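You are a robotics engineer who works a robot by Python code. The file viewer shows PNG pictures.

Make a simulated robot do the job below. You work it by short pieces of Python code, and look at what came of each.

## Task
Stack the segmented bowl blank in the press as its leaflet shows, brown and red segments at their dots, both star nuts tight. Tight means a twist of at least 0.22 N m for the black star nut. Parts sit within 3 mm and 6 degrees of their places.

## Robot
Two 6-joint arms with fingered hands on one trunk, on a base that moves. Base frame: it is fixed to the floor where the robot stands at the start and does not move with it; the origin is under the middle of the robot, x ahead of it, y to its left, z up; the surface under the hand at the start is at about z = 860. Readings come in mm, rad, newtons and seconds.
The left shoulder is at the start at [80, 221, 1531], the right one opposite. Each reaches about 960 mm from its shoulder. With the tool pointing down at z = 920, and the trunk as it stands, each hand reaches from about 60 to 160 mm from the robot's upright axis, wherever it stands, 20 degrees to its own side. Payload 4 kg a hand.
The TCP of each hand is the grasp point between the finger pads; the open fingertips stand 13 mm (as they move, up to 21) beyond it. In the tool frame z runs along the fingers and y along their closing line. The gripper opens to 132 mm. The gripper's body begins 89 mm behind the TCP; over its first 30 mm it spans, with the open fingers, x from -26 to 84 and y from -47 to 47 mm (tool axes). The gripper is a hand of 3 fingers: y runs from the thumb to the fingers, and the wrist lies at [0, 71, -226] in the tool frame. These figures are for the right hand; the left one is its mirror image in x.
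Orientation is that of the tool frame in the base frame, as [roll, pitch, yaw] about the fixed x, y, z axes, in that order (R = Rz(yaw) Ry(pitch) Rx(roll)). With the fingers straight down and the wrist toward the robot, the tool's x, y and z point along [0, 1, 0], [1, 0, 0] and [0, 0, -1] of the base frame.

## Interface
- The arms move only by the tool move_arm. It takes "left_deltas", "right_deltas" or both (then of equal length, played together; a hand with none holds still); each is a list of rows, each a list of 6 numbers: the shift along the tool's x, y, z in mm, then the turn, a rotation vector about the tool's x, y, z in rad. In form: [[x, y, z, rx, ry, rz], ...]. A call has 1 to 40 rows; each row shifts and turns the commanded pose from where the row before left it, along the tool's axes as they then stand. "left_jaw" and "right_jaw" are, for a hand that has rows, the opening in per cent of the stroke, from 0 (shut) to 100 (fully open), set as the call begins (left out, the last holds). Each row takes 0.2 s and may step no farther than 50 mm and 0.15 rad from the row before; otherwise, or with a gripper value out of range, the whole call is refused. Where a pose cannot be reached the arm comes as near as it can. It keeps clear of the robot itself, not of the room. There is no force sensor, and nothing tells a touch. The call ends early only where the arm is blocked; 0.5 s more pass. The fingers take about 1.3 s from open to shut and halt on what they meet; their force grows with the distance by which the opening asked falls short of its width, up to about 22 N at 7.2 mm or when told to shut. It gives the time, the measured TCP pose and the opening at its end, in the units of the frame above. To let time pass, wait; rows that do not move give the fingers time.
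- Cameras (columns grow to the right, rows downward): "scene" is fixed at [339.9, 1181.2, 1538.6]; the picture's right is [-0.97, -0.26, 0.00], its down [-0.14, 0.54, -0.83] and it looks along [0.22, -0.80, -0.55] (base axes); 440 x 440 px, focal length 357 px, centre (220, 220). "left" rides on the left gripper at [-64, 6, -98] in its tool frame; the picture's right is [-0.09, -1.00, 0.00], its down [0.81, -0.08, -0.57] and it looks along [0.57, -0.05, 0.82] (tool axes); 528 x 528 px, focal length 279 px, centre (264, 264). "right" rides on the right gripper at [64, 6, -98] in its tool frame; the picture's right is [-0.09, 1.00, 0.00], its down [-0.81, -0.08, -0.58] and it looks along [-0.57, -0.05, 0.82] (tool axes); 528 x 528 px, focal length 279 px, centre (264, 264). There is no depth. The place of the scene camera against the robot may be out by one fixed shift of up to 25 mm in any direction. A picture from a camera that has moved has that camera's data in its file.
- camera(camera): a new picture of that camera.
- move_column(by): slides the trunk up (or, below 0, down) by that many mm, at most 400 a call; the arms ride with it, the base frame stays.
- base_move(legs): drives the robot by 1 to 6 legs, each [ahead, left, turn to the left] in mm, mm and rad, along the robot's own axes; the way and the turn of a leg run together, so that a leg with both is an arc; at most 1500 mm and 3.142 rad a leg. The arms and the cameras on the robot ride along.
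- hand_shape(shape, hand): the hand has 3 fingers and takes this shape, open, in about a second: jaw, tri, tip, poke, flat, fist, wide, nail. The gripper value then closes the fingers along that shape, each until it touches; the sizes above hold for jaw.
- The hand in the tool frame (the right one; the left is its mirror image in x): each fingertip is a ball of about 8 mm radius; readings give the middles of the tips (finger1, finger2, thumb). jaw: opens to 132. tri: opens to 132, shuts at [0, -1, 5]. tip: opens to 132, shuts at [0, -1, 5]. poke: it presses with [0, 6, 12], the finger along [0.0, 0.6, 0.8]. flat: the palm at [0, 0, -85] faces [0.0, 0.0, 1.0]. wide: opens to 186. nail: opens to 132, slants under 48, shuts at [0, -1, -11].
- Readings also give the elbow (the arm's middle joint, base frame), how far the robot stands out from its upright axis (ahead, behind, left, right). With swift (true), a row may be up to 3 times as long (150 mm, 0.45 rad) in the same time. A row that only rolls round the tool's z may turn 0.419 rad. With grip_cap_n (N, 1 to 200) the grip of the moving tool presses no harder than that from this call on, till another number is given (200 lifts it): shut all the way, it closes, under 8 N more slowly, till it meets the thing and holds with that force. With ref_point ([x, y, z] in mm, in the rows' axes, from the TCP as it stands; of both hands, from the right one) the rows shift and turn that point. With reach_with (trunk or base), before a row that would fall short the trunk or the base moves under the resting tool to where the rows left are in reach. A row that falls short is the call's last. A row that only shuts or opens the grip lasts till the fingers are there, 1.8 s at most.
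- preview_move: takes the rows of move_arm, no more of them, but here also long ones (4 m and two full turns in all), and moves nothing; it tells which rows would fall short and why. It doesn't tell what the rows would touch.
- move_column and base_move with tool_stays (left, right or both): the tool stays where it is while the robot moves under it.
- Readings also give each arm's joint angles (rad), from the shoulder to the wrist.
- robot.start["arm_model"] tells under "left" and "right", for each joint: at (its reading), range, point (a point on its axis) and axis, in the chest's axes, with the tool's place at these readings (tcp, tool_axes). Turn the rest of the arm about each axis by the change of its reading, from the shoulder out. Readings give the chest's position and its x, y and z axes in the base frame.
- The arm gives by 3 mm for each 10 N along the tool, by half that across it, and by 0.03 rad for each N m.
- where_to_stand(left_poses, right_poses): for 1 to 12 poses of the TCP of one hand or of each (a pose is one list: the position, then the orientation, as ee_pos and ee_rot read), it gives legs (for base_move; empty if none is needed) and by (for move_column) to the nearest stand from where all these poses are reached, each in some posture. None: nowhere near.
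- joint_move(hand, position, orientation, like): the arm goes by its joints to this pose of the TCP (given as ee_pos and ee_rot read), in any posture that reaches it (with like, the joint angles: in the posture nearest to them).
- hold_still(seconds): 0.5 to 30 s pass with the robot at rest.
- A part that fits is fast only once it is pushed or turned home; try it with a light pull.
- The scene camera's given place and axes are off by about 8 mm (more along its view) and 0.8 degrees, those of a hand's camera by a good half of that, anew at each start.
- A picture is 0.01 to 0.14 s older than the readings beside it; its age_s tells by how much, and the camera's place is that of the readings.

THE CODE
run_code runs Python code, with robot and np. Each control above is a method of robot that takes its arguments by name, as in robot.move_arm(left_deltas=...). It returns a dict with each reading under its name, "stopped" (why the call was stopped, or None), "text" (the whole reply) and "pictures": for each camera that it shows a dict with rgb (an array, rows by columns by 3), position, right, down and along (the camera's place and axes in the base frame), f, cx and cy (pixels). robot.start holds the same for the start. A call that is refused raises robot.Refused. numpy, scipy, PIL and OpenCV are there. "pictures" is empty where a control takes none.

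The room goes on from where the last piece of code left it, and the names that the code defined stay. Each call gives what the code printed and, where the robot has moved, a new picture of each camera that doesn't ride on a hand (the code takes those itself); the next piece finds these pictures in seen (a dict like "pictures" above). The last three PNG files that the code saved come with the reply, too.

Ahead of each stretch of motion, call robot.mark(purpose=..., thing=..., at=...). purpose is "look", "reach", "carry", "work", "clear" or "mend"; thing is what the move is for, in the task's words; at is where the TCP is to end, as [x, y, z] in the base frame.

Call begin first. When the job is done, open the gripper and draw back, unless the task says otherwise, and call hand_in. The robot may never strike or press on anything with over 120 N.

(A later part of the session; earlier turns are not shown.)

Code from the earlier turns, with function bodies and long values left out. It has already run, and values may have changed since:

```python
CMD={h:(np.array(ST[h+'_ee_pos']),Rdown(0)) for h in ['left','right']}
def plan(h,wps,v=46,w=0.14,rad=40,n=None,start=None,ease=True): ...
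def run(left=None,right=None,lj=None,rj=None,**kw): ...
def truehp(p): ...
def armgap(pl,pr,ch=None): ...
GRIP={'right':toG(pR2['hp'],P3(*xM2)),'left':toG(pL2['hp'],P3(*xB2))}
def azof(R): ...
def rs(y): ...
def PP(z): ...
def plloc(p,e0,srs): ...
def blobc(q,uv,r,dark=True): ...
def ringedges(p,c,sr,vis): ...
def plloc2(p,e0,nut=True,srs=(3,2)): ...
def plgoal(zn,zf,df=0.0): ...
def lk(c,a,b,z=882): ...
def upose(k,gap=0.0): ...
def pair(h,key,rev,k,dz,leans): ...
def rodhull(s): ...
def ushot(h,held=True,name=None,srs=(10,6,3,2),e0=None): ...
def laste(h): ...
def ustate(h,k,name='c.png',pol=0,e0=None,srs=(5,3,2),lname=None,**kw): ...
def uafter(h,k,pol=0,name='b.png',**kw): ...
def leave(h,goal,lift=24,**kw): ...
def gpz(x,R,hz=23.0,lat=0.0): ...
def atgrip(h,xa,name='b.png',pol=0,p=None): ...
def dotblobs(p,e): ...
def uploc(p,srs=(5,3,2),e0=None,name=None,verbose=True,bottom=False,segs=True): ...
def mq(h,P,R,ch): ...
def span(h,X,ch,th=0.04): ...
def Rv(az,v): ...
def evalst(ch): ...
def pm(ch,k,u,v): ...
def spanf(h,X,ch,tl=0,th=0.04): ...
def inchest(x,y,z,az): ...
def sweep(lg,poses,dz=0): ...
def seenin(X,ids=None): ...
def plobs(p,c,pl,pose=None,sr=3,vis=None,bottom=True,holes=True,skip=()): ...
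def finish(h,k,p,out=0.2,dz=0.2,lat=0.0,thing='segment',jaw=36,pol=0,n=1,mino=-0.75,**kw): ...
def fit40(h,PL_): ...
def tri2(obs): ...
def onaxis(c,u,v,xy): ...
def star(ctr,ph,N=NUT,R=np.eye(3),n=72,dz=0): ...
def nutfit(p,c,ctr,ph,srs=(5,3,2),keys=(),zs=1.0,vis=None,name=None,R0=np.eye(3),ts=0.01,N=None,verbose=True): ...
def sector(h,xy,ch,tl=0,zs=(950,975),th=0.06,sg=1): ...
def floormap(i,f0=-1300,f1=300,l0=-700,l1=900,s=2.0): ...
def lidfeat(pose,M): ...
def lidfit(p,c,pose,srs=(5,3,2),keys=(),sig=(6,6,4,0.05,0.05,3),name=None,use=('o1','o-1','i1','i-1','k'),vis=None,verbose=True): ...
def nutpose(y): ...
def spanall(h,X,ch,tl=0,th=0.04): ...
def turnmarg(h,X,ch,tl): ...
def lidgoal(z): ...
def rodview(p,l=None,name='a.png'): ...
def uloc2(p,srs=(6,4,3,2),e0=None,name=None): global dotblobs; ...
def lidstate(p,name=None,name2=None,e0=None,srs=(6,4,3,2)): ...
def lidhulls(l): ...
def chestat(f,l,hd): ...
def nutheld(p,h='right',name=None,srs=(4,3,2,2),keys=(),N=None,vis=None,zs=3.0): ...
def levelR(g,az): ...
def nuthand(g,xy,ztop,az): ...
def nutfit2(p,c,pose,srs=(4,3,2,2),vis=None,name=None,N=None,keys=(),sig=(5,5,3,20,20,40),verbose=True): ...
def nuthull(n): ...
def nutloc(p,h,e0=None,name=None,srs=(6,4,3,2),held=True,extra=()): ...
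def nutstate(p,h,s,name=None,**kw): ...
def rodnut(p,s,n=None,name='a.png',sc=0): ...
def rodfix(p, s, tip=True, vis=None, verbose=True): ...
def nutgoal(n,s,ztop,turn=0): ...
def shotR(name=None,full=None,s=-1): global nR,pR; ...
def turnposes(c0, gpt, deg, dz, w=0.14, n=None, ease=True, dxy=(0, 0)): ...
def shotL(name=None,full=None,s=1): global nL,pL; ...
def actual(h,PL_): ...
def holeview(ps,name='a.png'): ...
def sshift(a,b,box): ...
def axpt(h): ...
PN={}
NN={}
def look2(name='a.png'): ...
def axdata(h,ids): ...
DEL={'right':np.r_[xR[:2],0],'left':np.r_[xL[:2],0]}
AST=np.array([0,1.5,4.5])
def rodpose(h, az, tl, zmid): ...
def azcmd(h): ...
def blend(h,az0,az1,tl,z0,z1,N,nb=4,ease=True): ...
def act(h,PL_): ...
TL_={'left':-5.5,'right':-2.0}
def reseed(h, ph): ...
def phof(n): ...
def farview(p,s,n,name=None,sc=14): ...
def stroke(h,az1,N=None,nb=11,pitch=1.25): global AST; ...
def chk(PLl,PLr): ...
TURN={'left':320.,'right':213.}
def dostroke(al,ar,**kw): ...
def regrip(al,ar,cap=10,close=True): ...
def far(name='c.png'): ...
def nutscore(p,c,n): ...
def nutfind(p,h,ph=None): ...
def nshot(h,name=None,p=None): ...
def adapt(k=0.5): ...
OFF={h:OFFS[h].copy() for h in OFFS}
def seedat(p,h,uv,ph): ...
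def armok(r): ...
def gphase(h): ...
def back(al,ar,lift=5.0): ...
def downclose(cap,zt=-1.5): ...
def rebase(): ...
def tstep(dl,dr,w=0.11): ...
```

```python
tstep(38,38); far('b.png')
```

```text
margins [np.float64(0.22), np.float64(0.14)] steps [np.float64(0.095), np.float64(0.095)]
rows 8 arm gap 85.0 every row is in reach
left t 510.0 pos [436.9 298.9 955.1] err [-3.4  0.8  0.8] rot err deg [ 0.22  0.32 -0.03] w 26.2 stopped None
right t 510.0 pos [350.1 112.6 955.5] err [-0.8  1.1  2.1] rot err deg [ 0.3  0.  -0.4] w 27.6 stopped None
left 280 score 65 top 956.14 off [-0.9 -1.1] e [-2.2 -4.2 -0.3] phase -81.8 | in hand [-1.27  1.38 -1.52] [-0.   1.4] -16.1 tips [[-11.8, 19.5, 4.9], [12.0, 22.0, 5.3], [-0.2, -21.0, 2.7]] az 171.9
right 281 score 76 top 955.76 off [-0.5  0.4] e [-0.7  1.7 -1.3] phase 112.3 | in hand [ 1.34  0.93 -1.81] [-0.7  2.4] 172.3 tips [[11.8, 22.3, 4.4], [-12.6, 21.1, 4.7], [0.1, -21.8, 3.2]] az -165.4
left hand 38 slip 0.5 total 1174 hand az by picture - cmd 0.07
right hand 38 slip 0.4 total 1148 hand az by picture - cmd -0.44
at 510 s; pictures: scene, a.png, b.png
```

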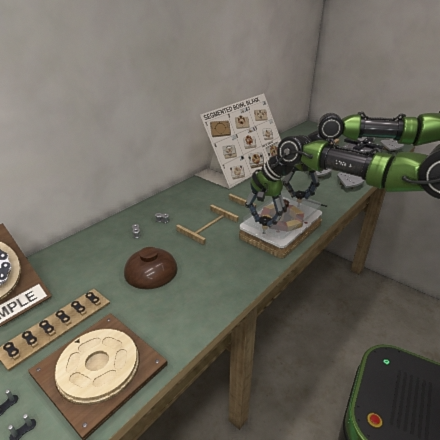

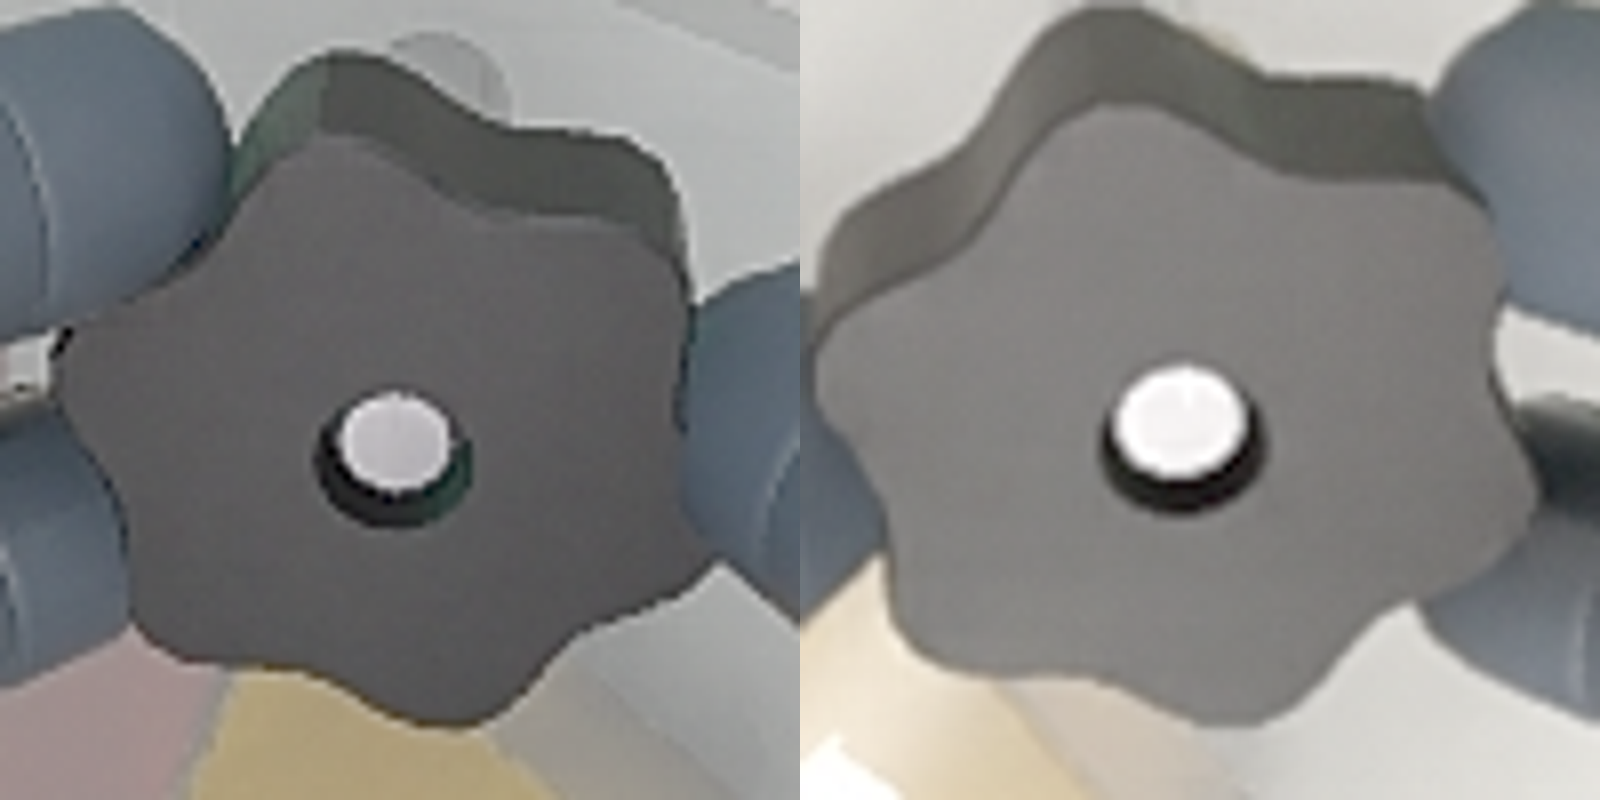

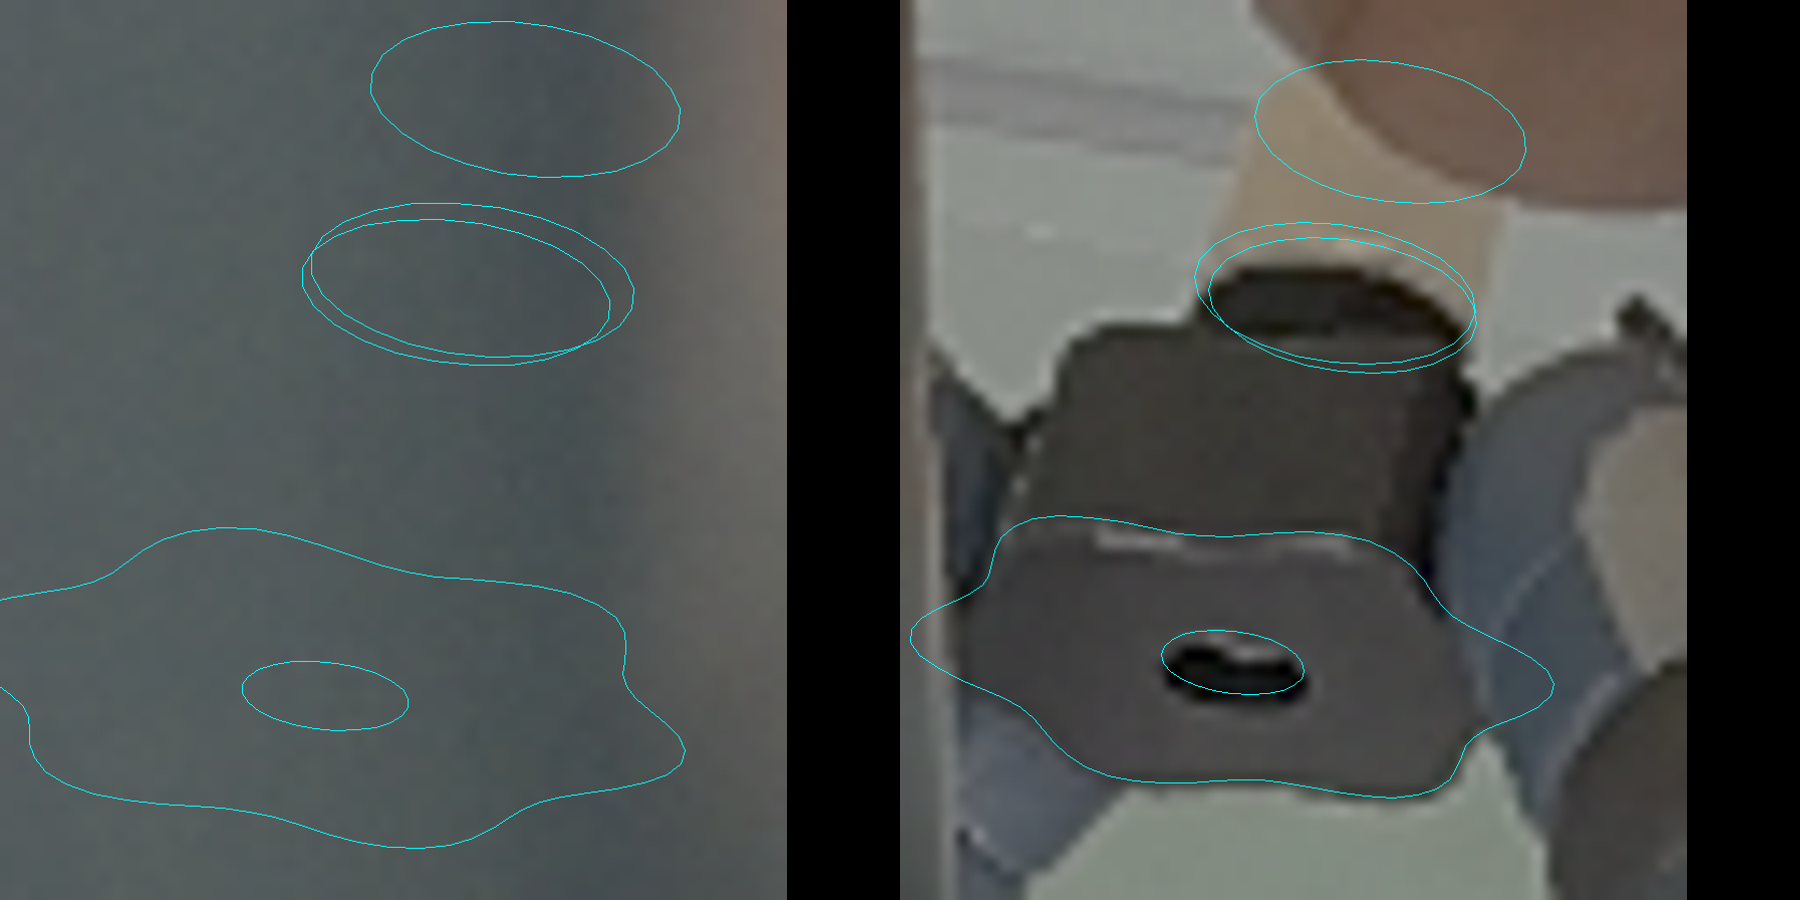

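```python
def defl(): print({h:float(((azof(truehp(PN[h])[1])-azcmd(h)+180)%360-180).round(2)) for h in CMD})
adapt(0.3)
if back(-73,-50) and downclose(200):
    defl(); tstep(57,57,w=0.13)
```

```text
left off [0.9 0.4] ->OFF [-2.4  0.3  1. ]
right off [ 0.1 -0.2] ->OFF [-0.3 -0.2  1.2]
left z 950.8 -> 954.8
right z 950.1 -> 954.4
margins [np.float64(0.09), np.float64(0.14)] steps [np.float64(0.143), np.float64(0.143)]
rows 16 arm gap 64.0 every row is in reach
left t 514.6 pos [433.3 296.4 958.8] err [-3.6 -1.7  0.5] rot err deg [ 0.19 -0.24 -0.33] w 53.8 stopped None
right t 514.6 pos [348.9 110.9 960.5] err [ 1.2 -0.3  2.8] rot err deg [ 0.05 -0.03 -0.52] w 54.4 stopped None
left 282 score 72 top 956.45 off [-0.4  0.9] e [ 2.8  0.4 -1.6] phase -82.3 | in hand [-2.31 -0.45  2.76] [1.2 0.9] 99.0 tips [[-11.1, 34.8, 4.8], [11.9, 33.7, 5.5], [0.4, -36.4, 4.1]] az -73.3
right 283 score 72 top 955.88 off [-0.6 -0.3] e [ 0.9  0.6 -0.6] phase 112.3 | in hand [-0.57 -1.04  3.19] [-0.7  1.9] -72.8 tips [[12.5, 35.2, 4.8], [-12.1, 34.7, 5.1], [-0.8, -35.7, 4.3]] az -50.5
left axis in tool [0.4 0.3 8.8] move [-0.   1.  -4.3]
right axis in tool [-0.8  0.4  9.2] move [-1.   0.3 -4.7]
left t 515.5 pos [435.5 297.7 954. ] err [-1.3 -1.5 -0. ] rot err deg [ 0.18 -0.24 -0.44] w 53.8 stopped None
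right t 515.5 pos [348.5 111.5 956.1] err [ 1.8 -0.   3.1] rot err deg [ 0.1   0.08 -0.47] w 54.4 stopped None
left 284 score 73 top 956.41 off [-0.4  0.9] e [ 2.   1.  -0.5] phase -82.3 | in hand [-4.52  0.48 -2.39] [1.1 1. ] 98.8 tips [[-11.1, 34.8, 4.8], [11.9, 33.7, 5.5], [0.4, -36.4, 4.1]] az -73.4
right 285 score 75 top 956.01 off [-0.6 -0.1] e [ 0.6  0.6 -0.9] phase 112.3 | in hand [-0.15  0.33 -1.66] [-0.5  1.8] -72.9 tips [[12.5, 35.2, 4.8], [-12.1, 34.7, 5.1], [-0.8, -35.7, 4.3]] az -50.5
left t 518.2 pos [435.2 299.6 954.2] err [-1.6  0.4  0.2] rot err deg [ 0.08 -0.28 -0.44] w 28.3 stopped None
right t 518.2 pos [347.2 110.9 955.2] err [ 0.5 -0.6  2.2] rot err deg [-0.06  0.1  -0.47] w 28.9 stopped None
left 286 score 65 top 956.16 off [-0.3  0.9] e [ 1.7  0.8 -1.6] phase -83.3 | in hand [-3.76  0.52 -2.81] [1.  1.1] 99.9 tips [[-12.6, 20.6, 5.7], [11.6, 20.5, 5.7], [0.0, -23.2, 2.9]] az -73.5
right 287 score 72 top 955.84 off [-0.7 -0.2] e [ 0.6  0.5 -1. ] phase 112.3 | in hand [ 0.25  0.62 -1.48] [-0.5  2. ] -72.9 tips [[11.9, 22.6, 5.0], [-11.5, 21.1, 4.8], [0.3, -21.9, 3.8]] az -50.6
{'left': -0.45, 'right': -0.61}
margins [np.float64(0.14), np.float64(0.22)] steps [np.float64(0.124), np.float64(0.124)]
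rows 9 arm gap 66.0 every row is in reach
left t 520.6 pos [435.8 297.5 955. ] err [-2.  -0.4  1.2] rot err deg [ 0.04 -0.11 -0.05] w 28.3 stopped None
right t 520.6 pos [349.3 111.6 955.1] err [ 0.6 -0.4  2.3] rot err deg [-0.    0.12 -0.36] w 29.0 stopped None
left 288 score 65 top 955.79 off [-0.6  1. ] e [-0.  -1.8 -1.5] phase -140.4 | in hand [-3.81  0.62 -2.32] [-0.2  0.6] 100.3 tips [[-12.6, 20.6, 5.7], [11.6, 20.5, 5.7], [0.0, -23.2, 2.9]] az -130.0
right 289 score 67 top 955.51 off [-0.8  0.1] e [-0.5  0.3 -0.9] phase 56.6 | in hand [ 0.39  1.06 -1.37] [-0.9  2. ] -74.1 tips [[11.9, 22.6, 5.0], [-11.5, 21.1, 4.8], [0.3, -21.0, 3.4]] az -107.4
left hand 57 slip -0.4 total 1232 hand az by picture - cmd -0.05
right hand 57 slip 1.2 total 1204 hand az by picture - cmd -0.52
at 521 s; pictures: scene, b.png, a.png
```

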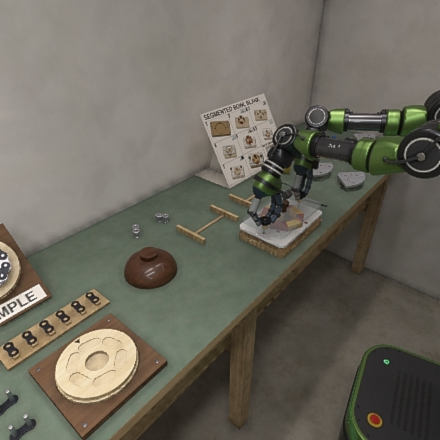

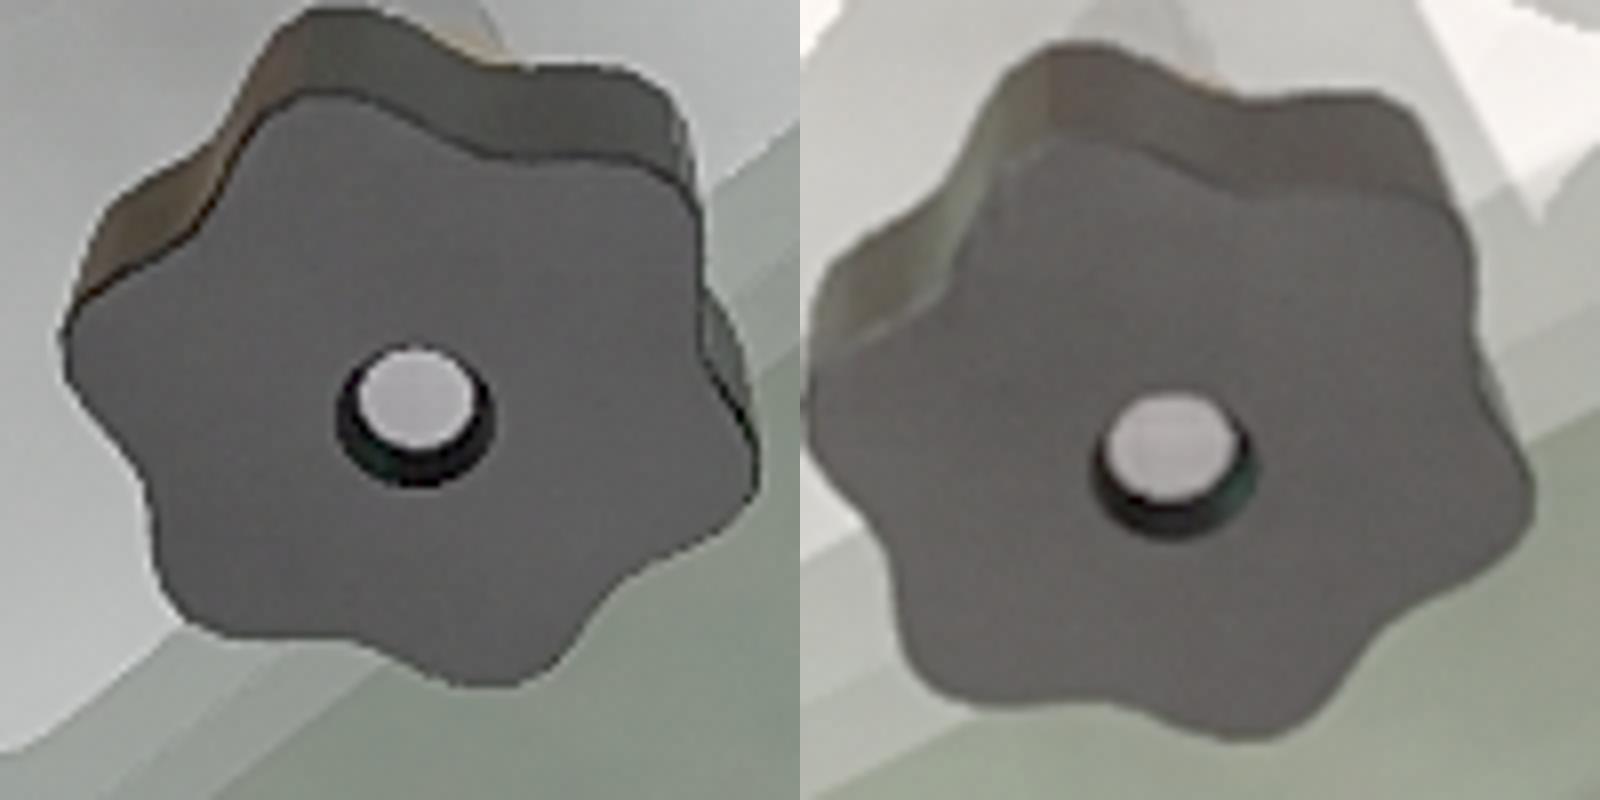

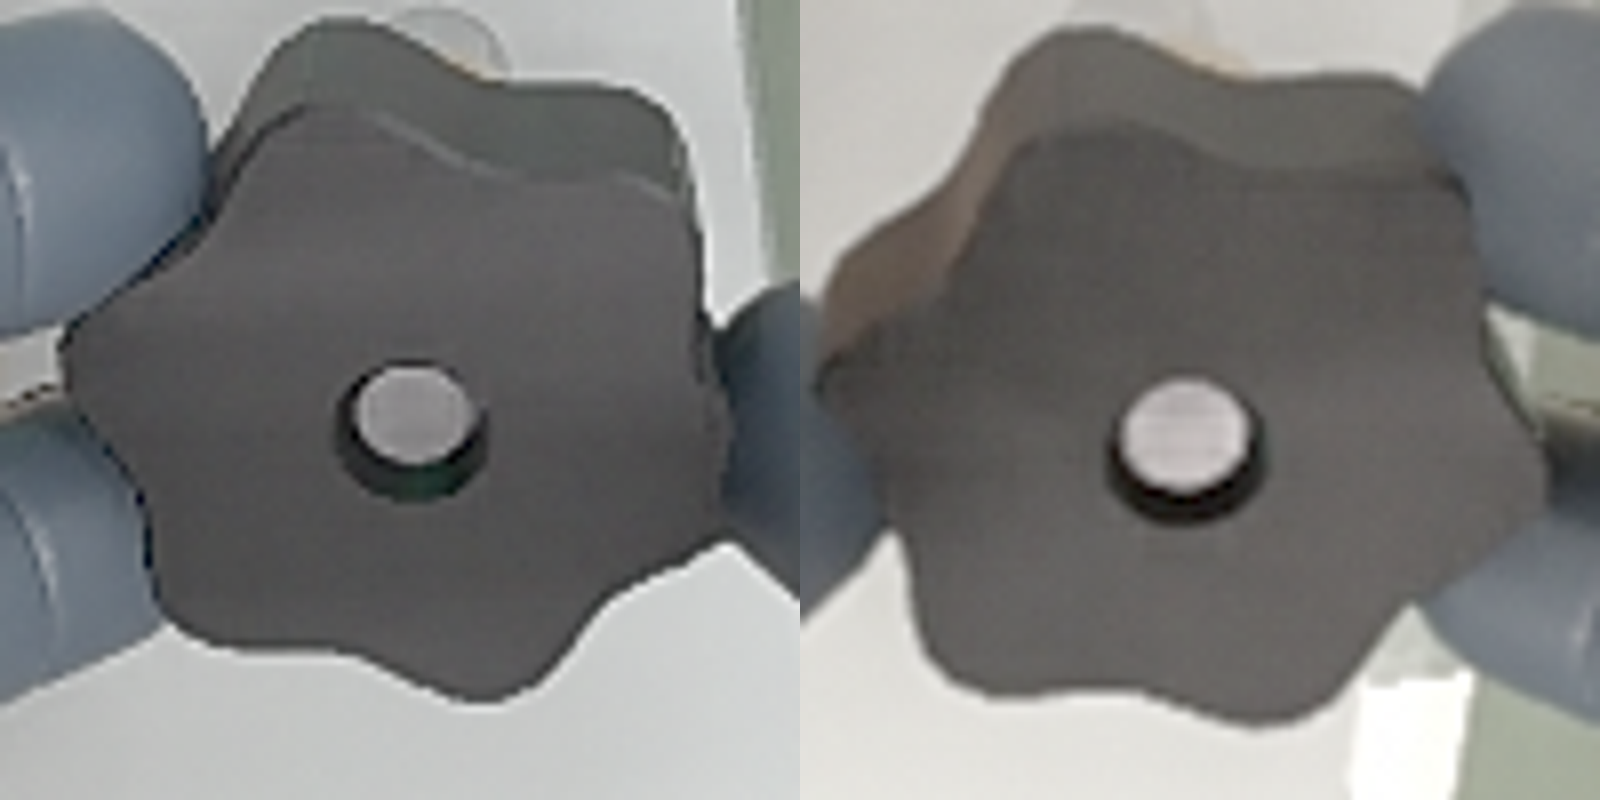

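```python
tstep(58,58,w=0.13); far('b.png')
```

```text
margins [np.float64(0.23), np.float64(0.14)] steps [np.float64(0.127), np.float64(0.127)]
rows 9 arm gap 72.0 every row is in reach
left t 523.0 pos [435.9 295.2 954.5] err [-1.5 -1.1  0.9] rot err deg [ 0.24  0.09 -0.03] w 28.3 stopped None
right t 523.0 pos [350.1 110.5 955.3] err [-0.5  0.2  2.7] rot err deg [ 0.42  0.21 -0.46] w 28.9 stopped None
left 290 score 64 top 955.85 off [-1.  -0.8] e [-3.4 -4.  -1.2] phase 162.0 | in hand [-3.51  0.86 -2.25] [-0.6  0.8] 100.1 tips [[-12.6, 20.6, 5.7], [11.6, 20.5, 5.7], [0.0, -23.2, 2.9]] az 172.0
right 291 score 65 top 955.24 off [0.  1.6] e [-0.7  2.6 -1.2] phase -1.0 | in hand [ 0.57  1.32 -1.42] [-0.8  2.5] -74.4 tips [[11.9, 22.6, 5.0], [-11.5, 21.1, 4.8], [0.3, -21.0, 3.4]] az -165.4
left hand 58 slip 0.2 total 1289 hand az by picture - cmd 0.16
right hand 58 slip 0.3 total 1261 hand az by picture - cmd -0.44
at 523 s; pictures: scene, a.png, b.png
```

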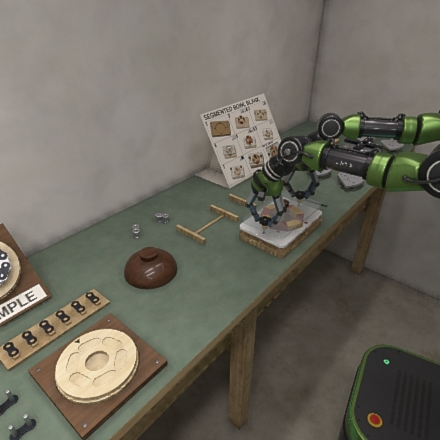

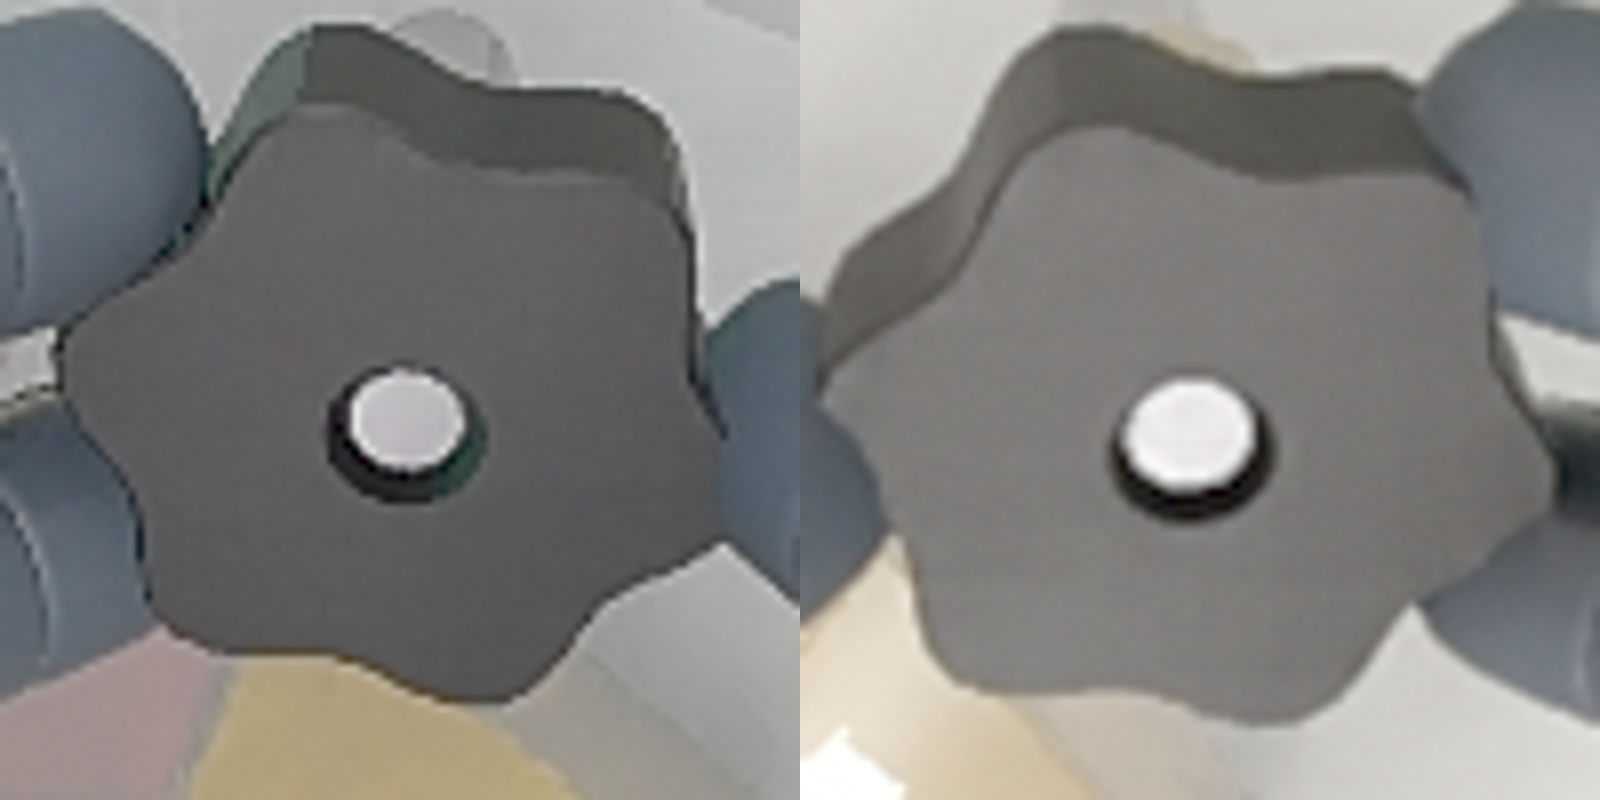

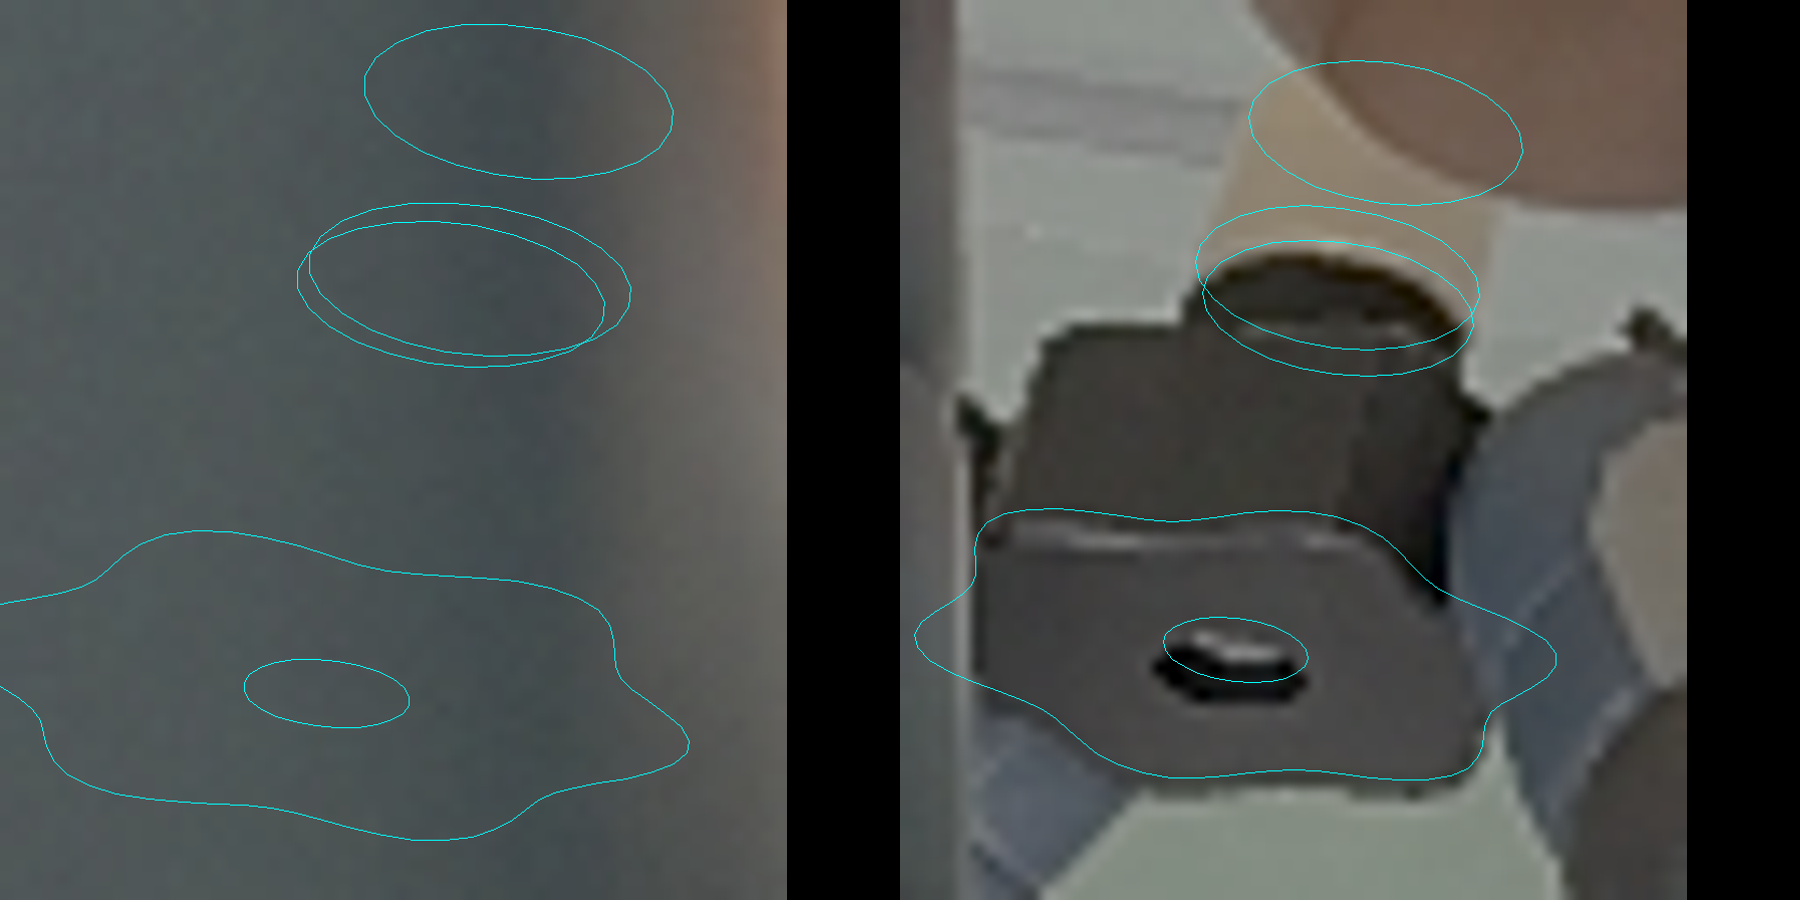

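```python
if back(-73,-50) and downclose(200,zt=-1.1):
    defl(); tstep(50,50,w=0.13)
```

```text
left z 950.1 -> 954.9
right z 949.3 -> 953.3
margins [np.float64(0.1), np.float64(0.14)] steps [np.float64(0.143), np.float64(0.143)]
rows 16 arm gap 64.0 every row is in reach
left t 528.2 pos [436.4 296.  959.8] err [-0.5 -2.1  1.4] rot err deg [ 0.12  0.16 -0.21] w 53.7 stopped None
right t 528.2 pos [348.5 112.  959. ] err [0.8 0.8 2.5] rot err deg [ 0.22  0.03 -0.58] w 54.1 stopped None
left 292 score 71 top 956.04 off [-0.5  0.8] e [ 2.6  0.7 -0.5] phase 162.3 | in hand [-5.11 -1.57  3.09] [0.7 0.8] -145.5 tips [[-11.2, 34.2, 4.8], [11.7, 35.4, 5.2], [0.0, -35.4, 5.3]] az -73.1
right 293 score 71 top 955.56 off [-0.7 -0.1] e [ 0.4  0.5 -0.8] phase -1.0 | in hand [-1.37 -0.7   2.98] [-0.4  1.9] 40.4 tips [[12.0, 34.1, 5.0], [-11.2, 35.2, 4.6], [-0.1, -35.9, 3.6]] az -50.5
left axis in tool [-2.4 -0.8  9.1] move [-2.4  1.2 -4.2]
right axis in tool [-1.6  0.7  9. ] move [-1.4 -0.3 -4.1]
left t 529.2 pos [434.5 297.9 955.8] err [ 0.  -1.5  1.6] rot err deg [ 0.12  0.16 -0.21] w 53.7 stopped None
right t 529.2 pos [349.  111.4 956.5] err [2.7 0.5 4.1] rot err deg [ 0.22  0.03 -0.58] w 54.1 stopped None
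left 294 score 70 top 955.92 off [-0.4  0.9] e [1.9 1.2 0.3] phase 162.4 | in hand [-1.85  0.8  -0.8 ] [0.7 0.8] -145.5 tips [[-11.2, 34.2, 4.8], [11.7, 35.4, 5.2], [0.0, -35.4, 5.3]] az -73.1
right 295 score 72 top 955.57 off [-0.6 -0.2] e [ 0.2  0.2 -1. ] phase -1.1 | in hand [-0.45 -0.2  -0.32] [-0.4  2. ] 40.4 tips [[12.0, 34.1, 5.0], [-11.2, 35.2, 4.6], [-0.1, -35.9, 3.6]] az -50.7
left t 531.6 pos [434.  298.2 955.3] err [-0.5 -1.2  1.1] rot err deg [ 0.14  0.28 -0.04] w 28.4 stopped None
right t 531.6 pos [347.2 111.7 954.7] err [0.9 0.8 2.3] rot err deg [ 0.09 -0.08 -0.47] w 28.7 stopped None
left 296 score 65 top 955.88 off [-0.4  0.9] e [1.9 1.3 0.3] phase 160.8 | in hand [-1.46  1.28 -1.21] [0.5 0.8] -143.9 tips [[-11.6, 20.4, 5.4], [12.5, 22.1, 5.2], [-0.1, -21.8, 3.4]] az -73.1
right 297 score 64 top 955.36 off [-0.6 -0.3] e [ 1.4 -0.4 -0.3] phase -1.8 | in hand [-0.1   0.7  -0.78] [-0.2  1.8] 41.1 tips [[12.2, 21.1, 5.0], [-12.3, 21.2, 6.0], [-0.3, -21.7, 2.4]] az -50.6
{'left': -0.12, 'right': -0.62}
margins [np.float64(0.17), np.float64(0.22)] steps [np.float64(0.125), np.float64(0.125)]
rows 8 arm gap 66.0 every row is in reach
left t 533.8 pos [434.6 299.7 956. ] err [-1.8 -0.5  2. ] rot err deg [ 0.07  0.23 -0.35] w 27.8 stopped None
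right t 533.8 pos [348.  112.6 955.6] err [-0.3  1.5  3.4] rot err deg [ 0.08  0.04 -0.66] w 28.5 stopped None
left 298 score 65 top 955.25 off [-0.4  0.8] e [ 1.2 -1.3 -2. ] phase 110.5 | in hand [-1.38  1.71 -0.68] [0.4 1.1] -143.8 tips [[-11.6, 20.4, 5.4], [12.5, 22.1, 5.2], [-0.1, -21.8, 3.4]] az -123.3
right 299 score 67 top 956.01 off [ 0.1 -0.1] e [-0.6  0.3  0.2] phase -51.4 | in hand [-0.12  0.63 -0.49] [-0.7  1.9] 40.6 tips [[12.2, 21.1, 5.0], [-12.3, 21.2, 6.0], [-0.3, -21.7, 2.4]] az -100.8
left hand 50 slip -0.1 total 1339 hand az by picture - cmd -0.3
right hand 50 slip 0.6 total 1311 hand az by picture - cmd -0.8
at 534 s; pictures: scene, b.png, a.png
```

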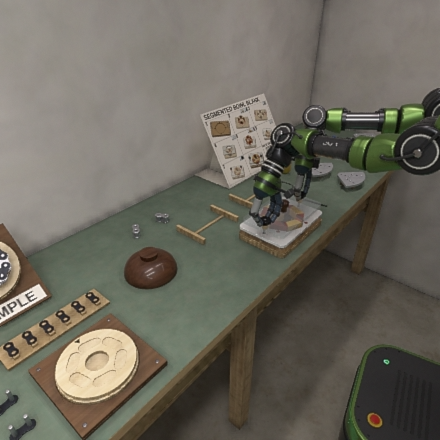

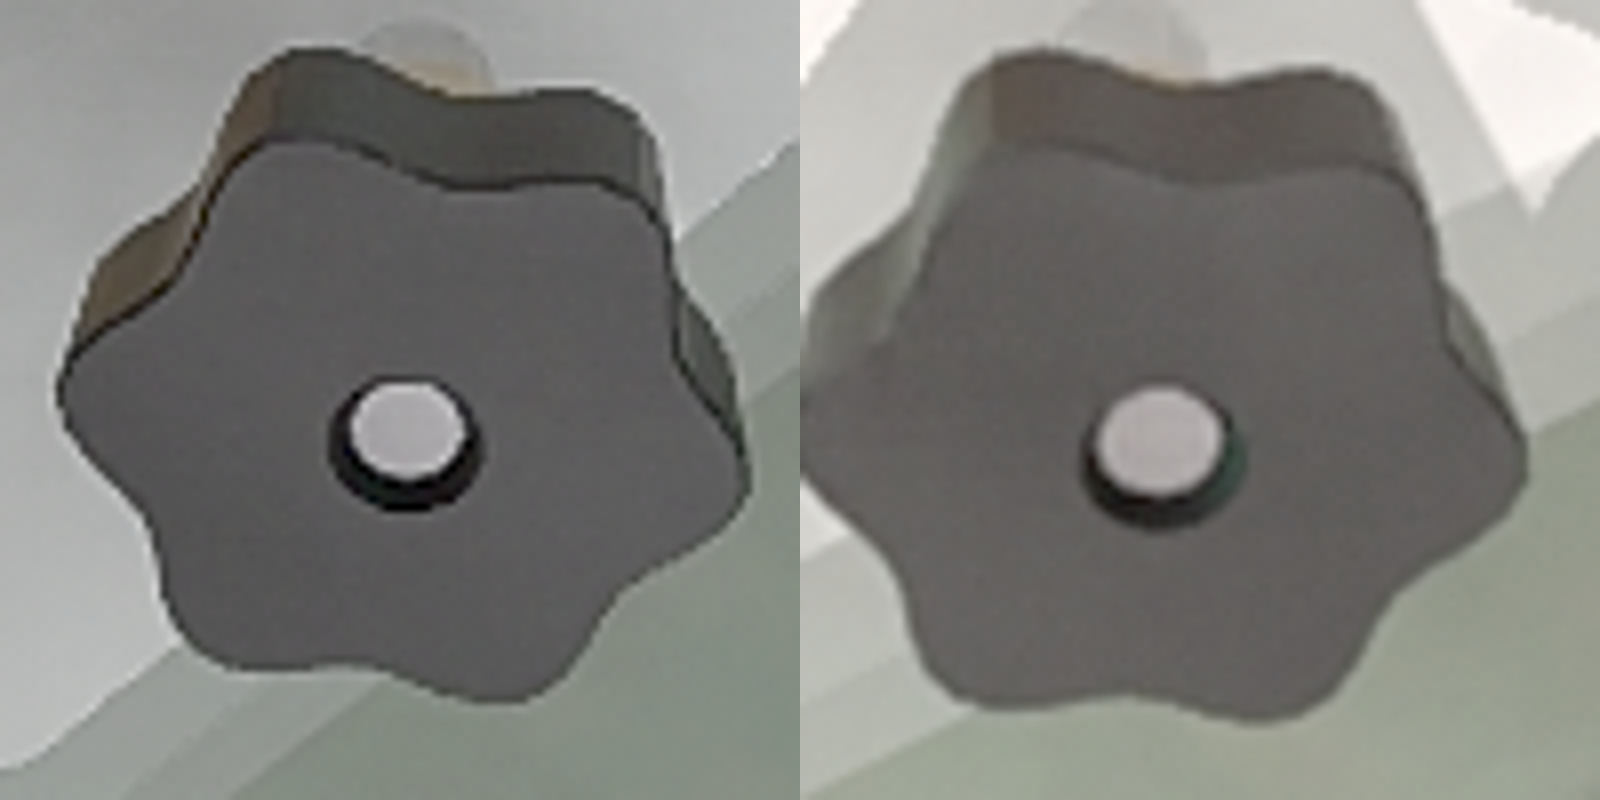

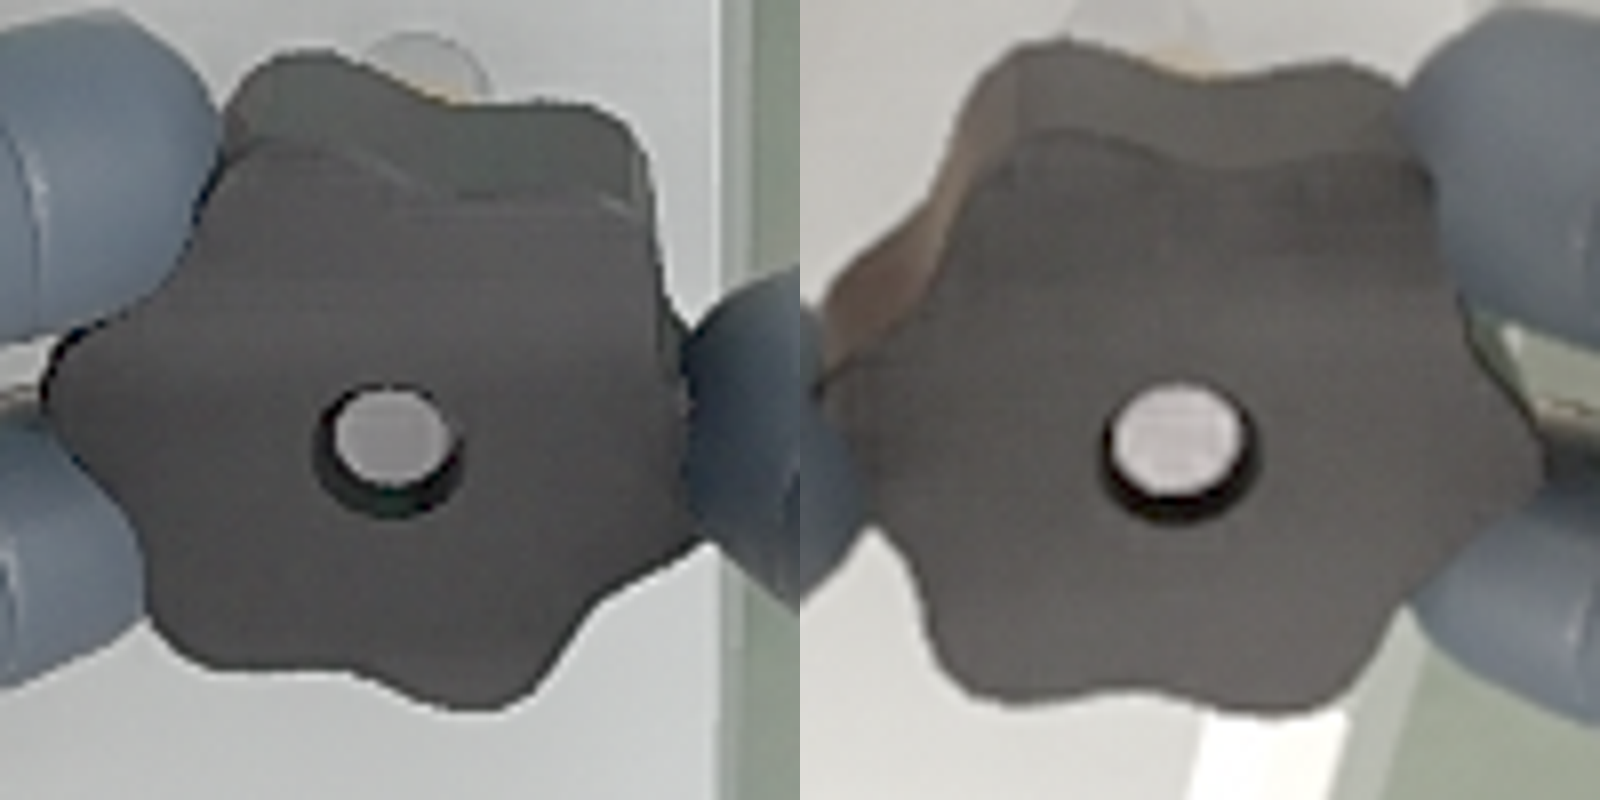

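```python
tstep(64,64,w=0.13); far('b.png')
```

```text
margins [np.float64(0.25), np.float64(0.17)] steps [np.float64(0.124), np.float64(0.124)]
rows 10 arm gap 72.0 every row is in reach
left t 536.4 pos [438.3 299.3 955.4] err [-0.5  0.9  1.6] rot err deg [ 0.11 -0.06 -0.29] w 27.4 stopped None
right t 536.4 pos [352.4 109.7 955.4] err [2.6 0.4 3.4] rot err deg [ 0.26 -0.07 -0.48] w 28.1 stopped None
left 300 score 67 top 955.27 off [-1.1 -0.9] e [-3.  -4.  -1.2] phase 46.4 | in hand [-1.26  2.05 -0.29] [-1.   1.3] -143.5 tips [[-11.6, 20.4, 5.4], [12.5, 22.1, 5.2], [0.5, -20.6, 2.5]] az 172.7
right 301 score 66 top 954.84 off [-0.4  0.4] e [-1.7  1.1 -1.2] phase -115.1 | in hand [ 0.05  1.18 -0.59] [-0.3  1.9] 40.5 tips [[12.2, 21.1, 5.0], [-12.3, 21.2, 6.0], [-0.4, -21.0, 3.8]] az -164.5
left hand 64 slip -0.3 total 1404 hand az by picture - cmd -0.12
right hand 64 slip 0.0 total 1375 hand az by picture - cmd -0.54
at 536 s; pictures: scene, a.png, b.png
```

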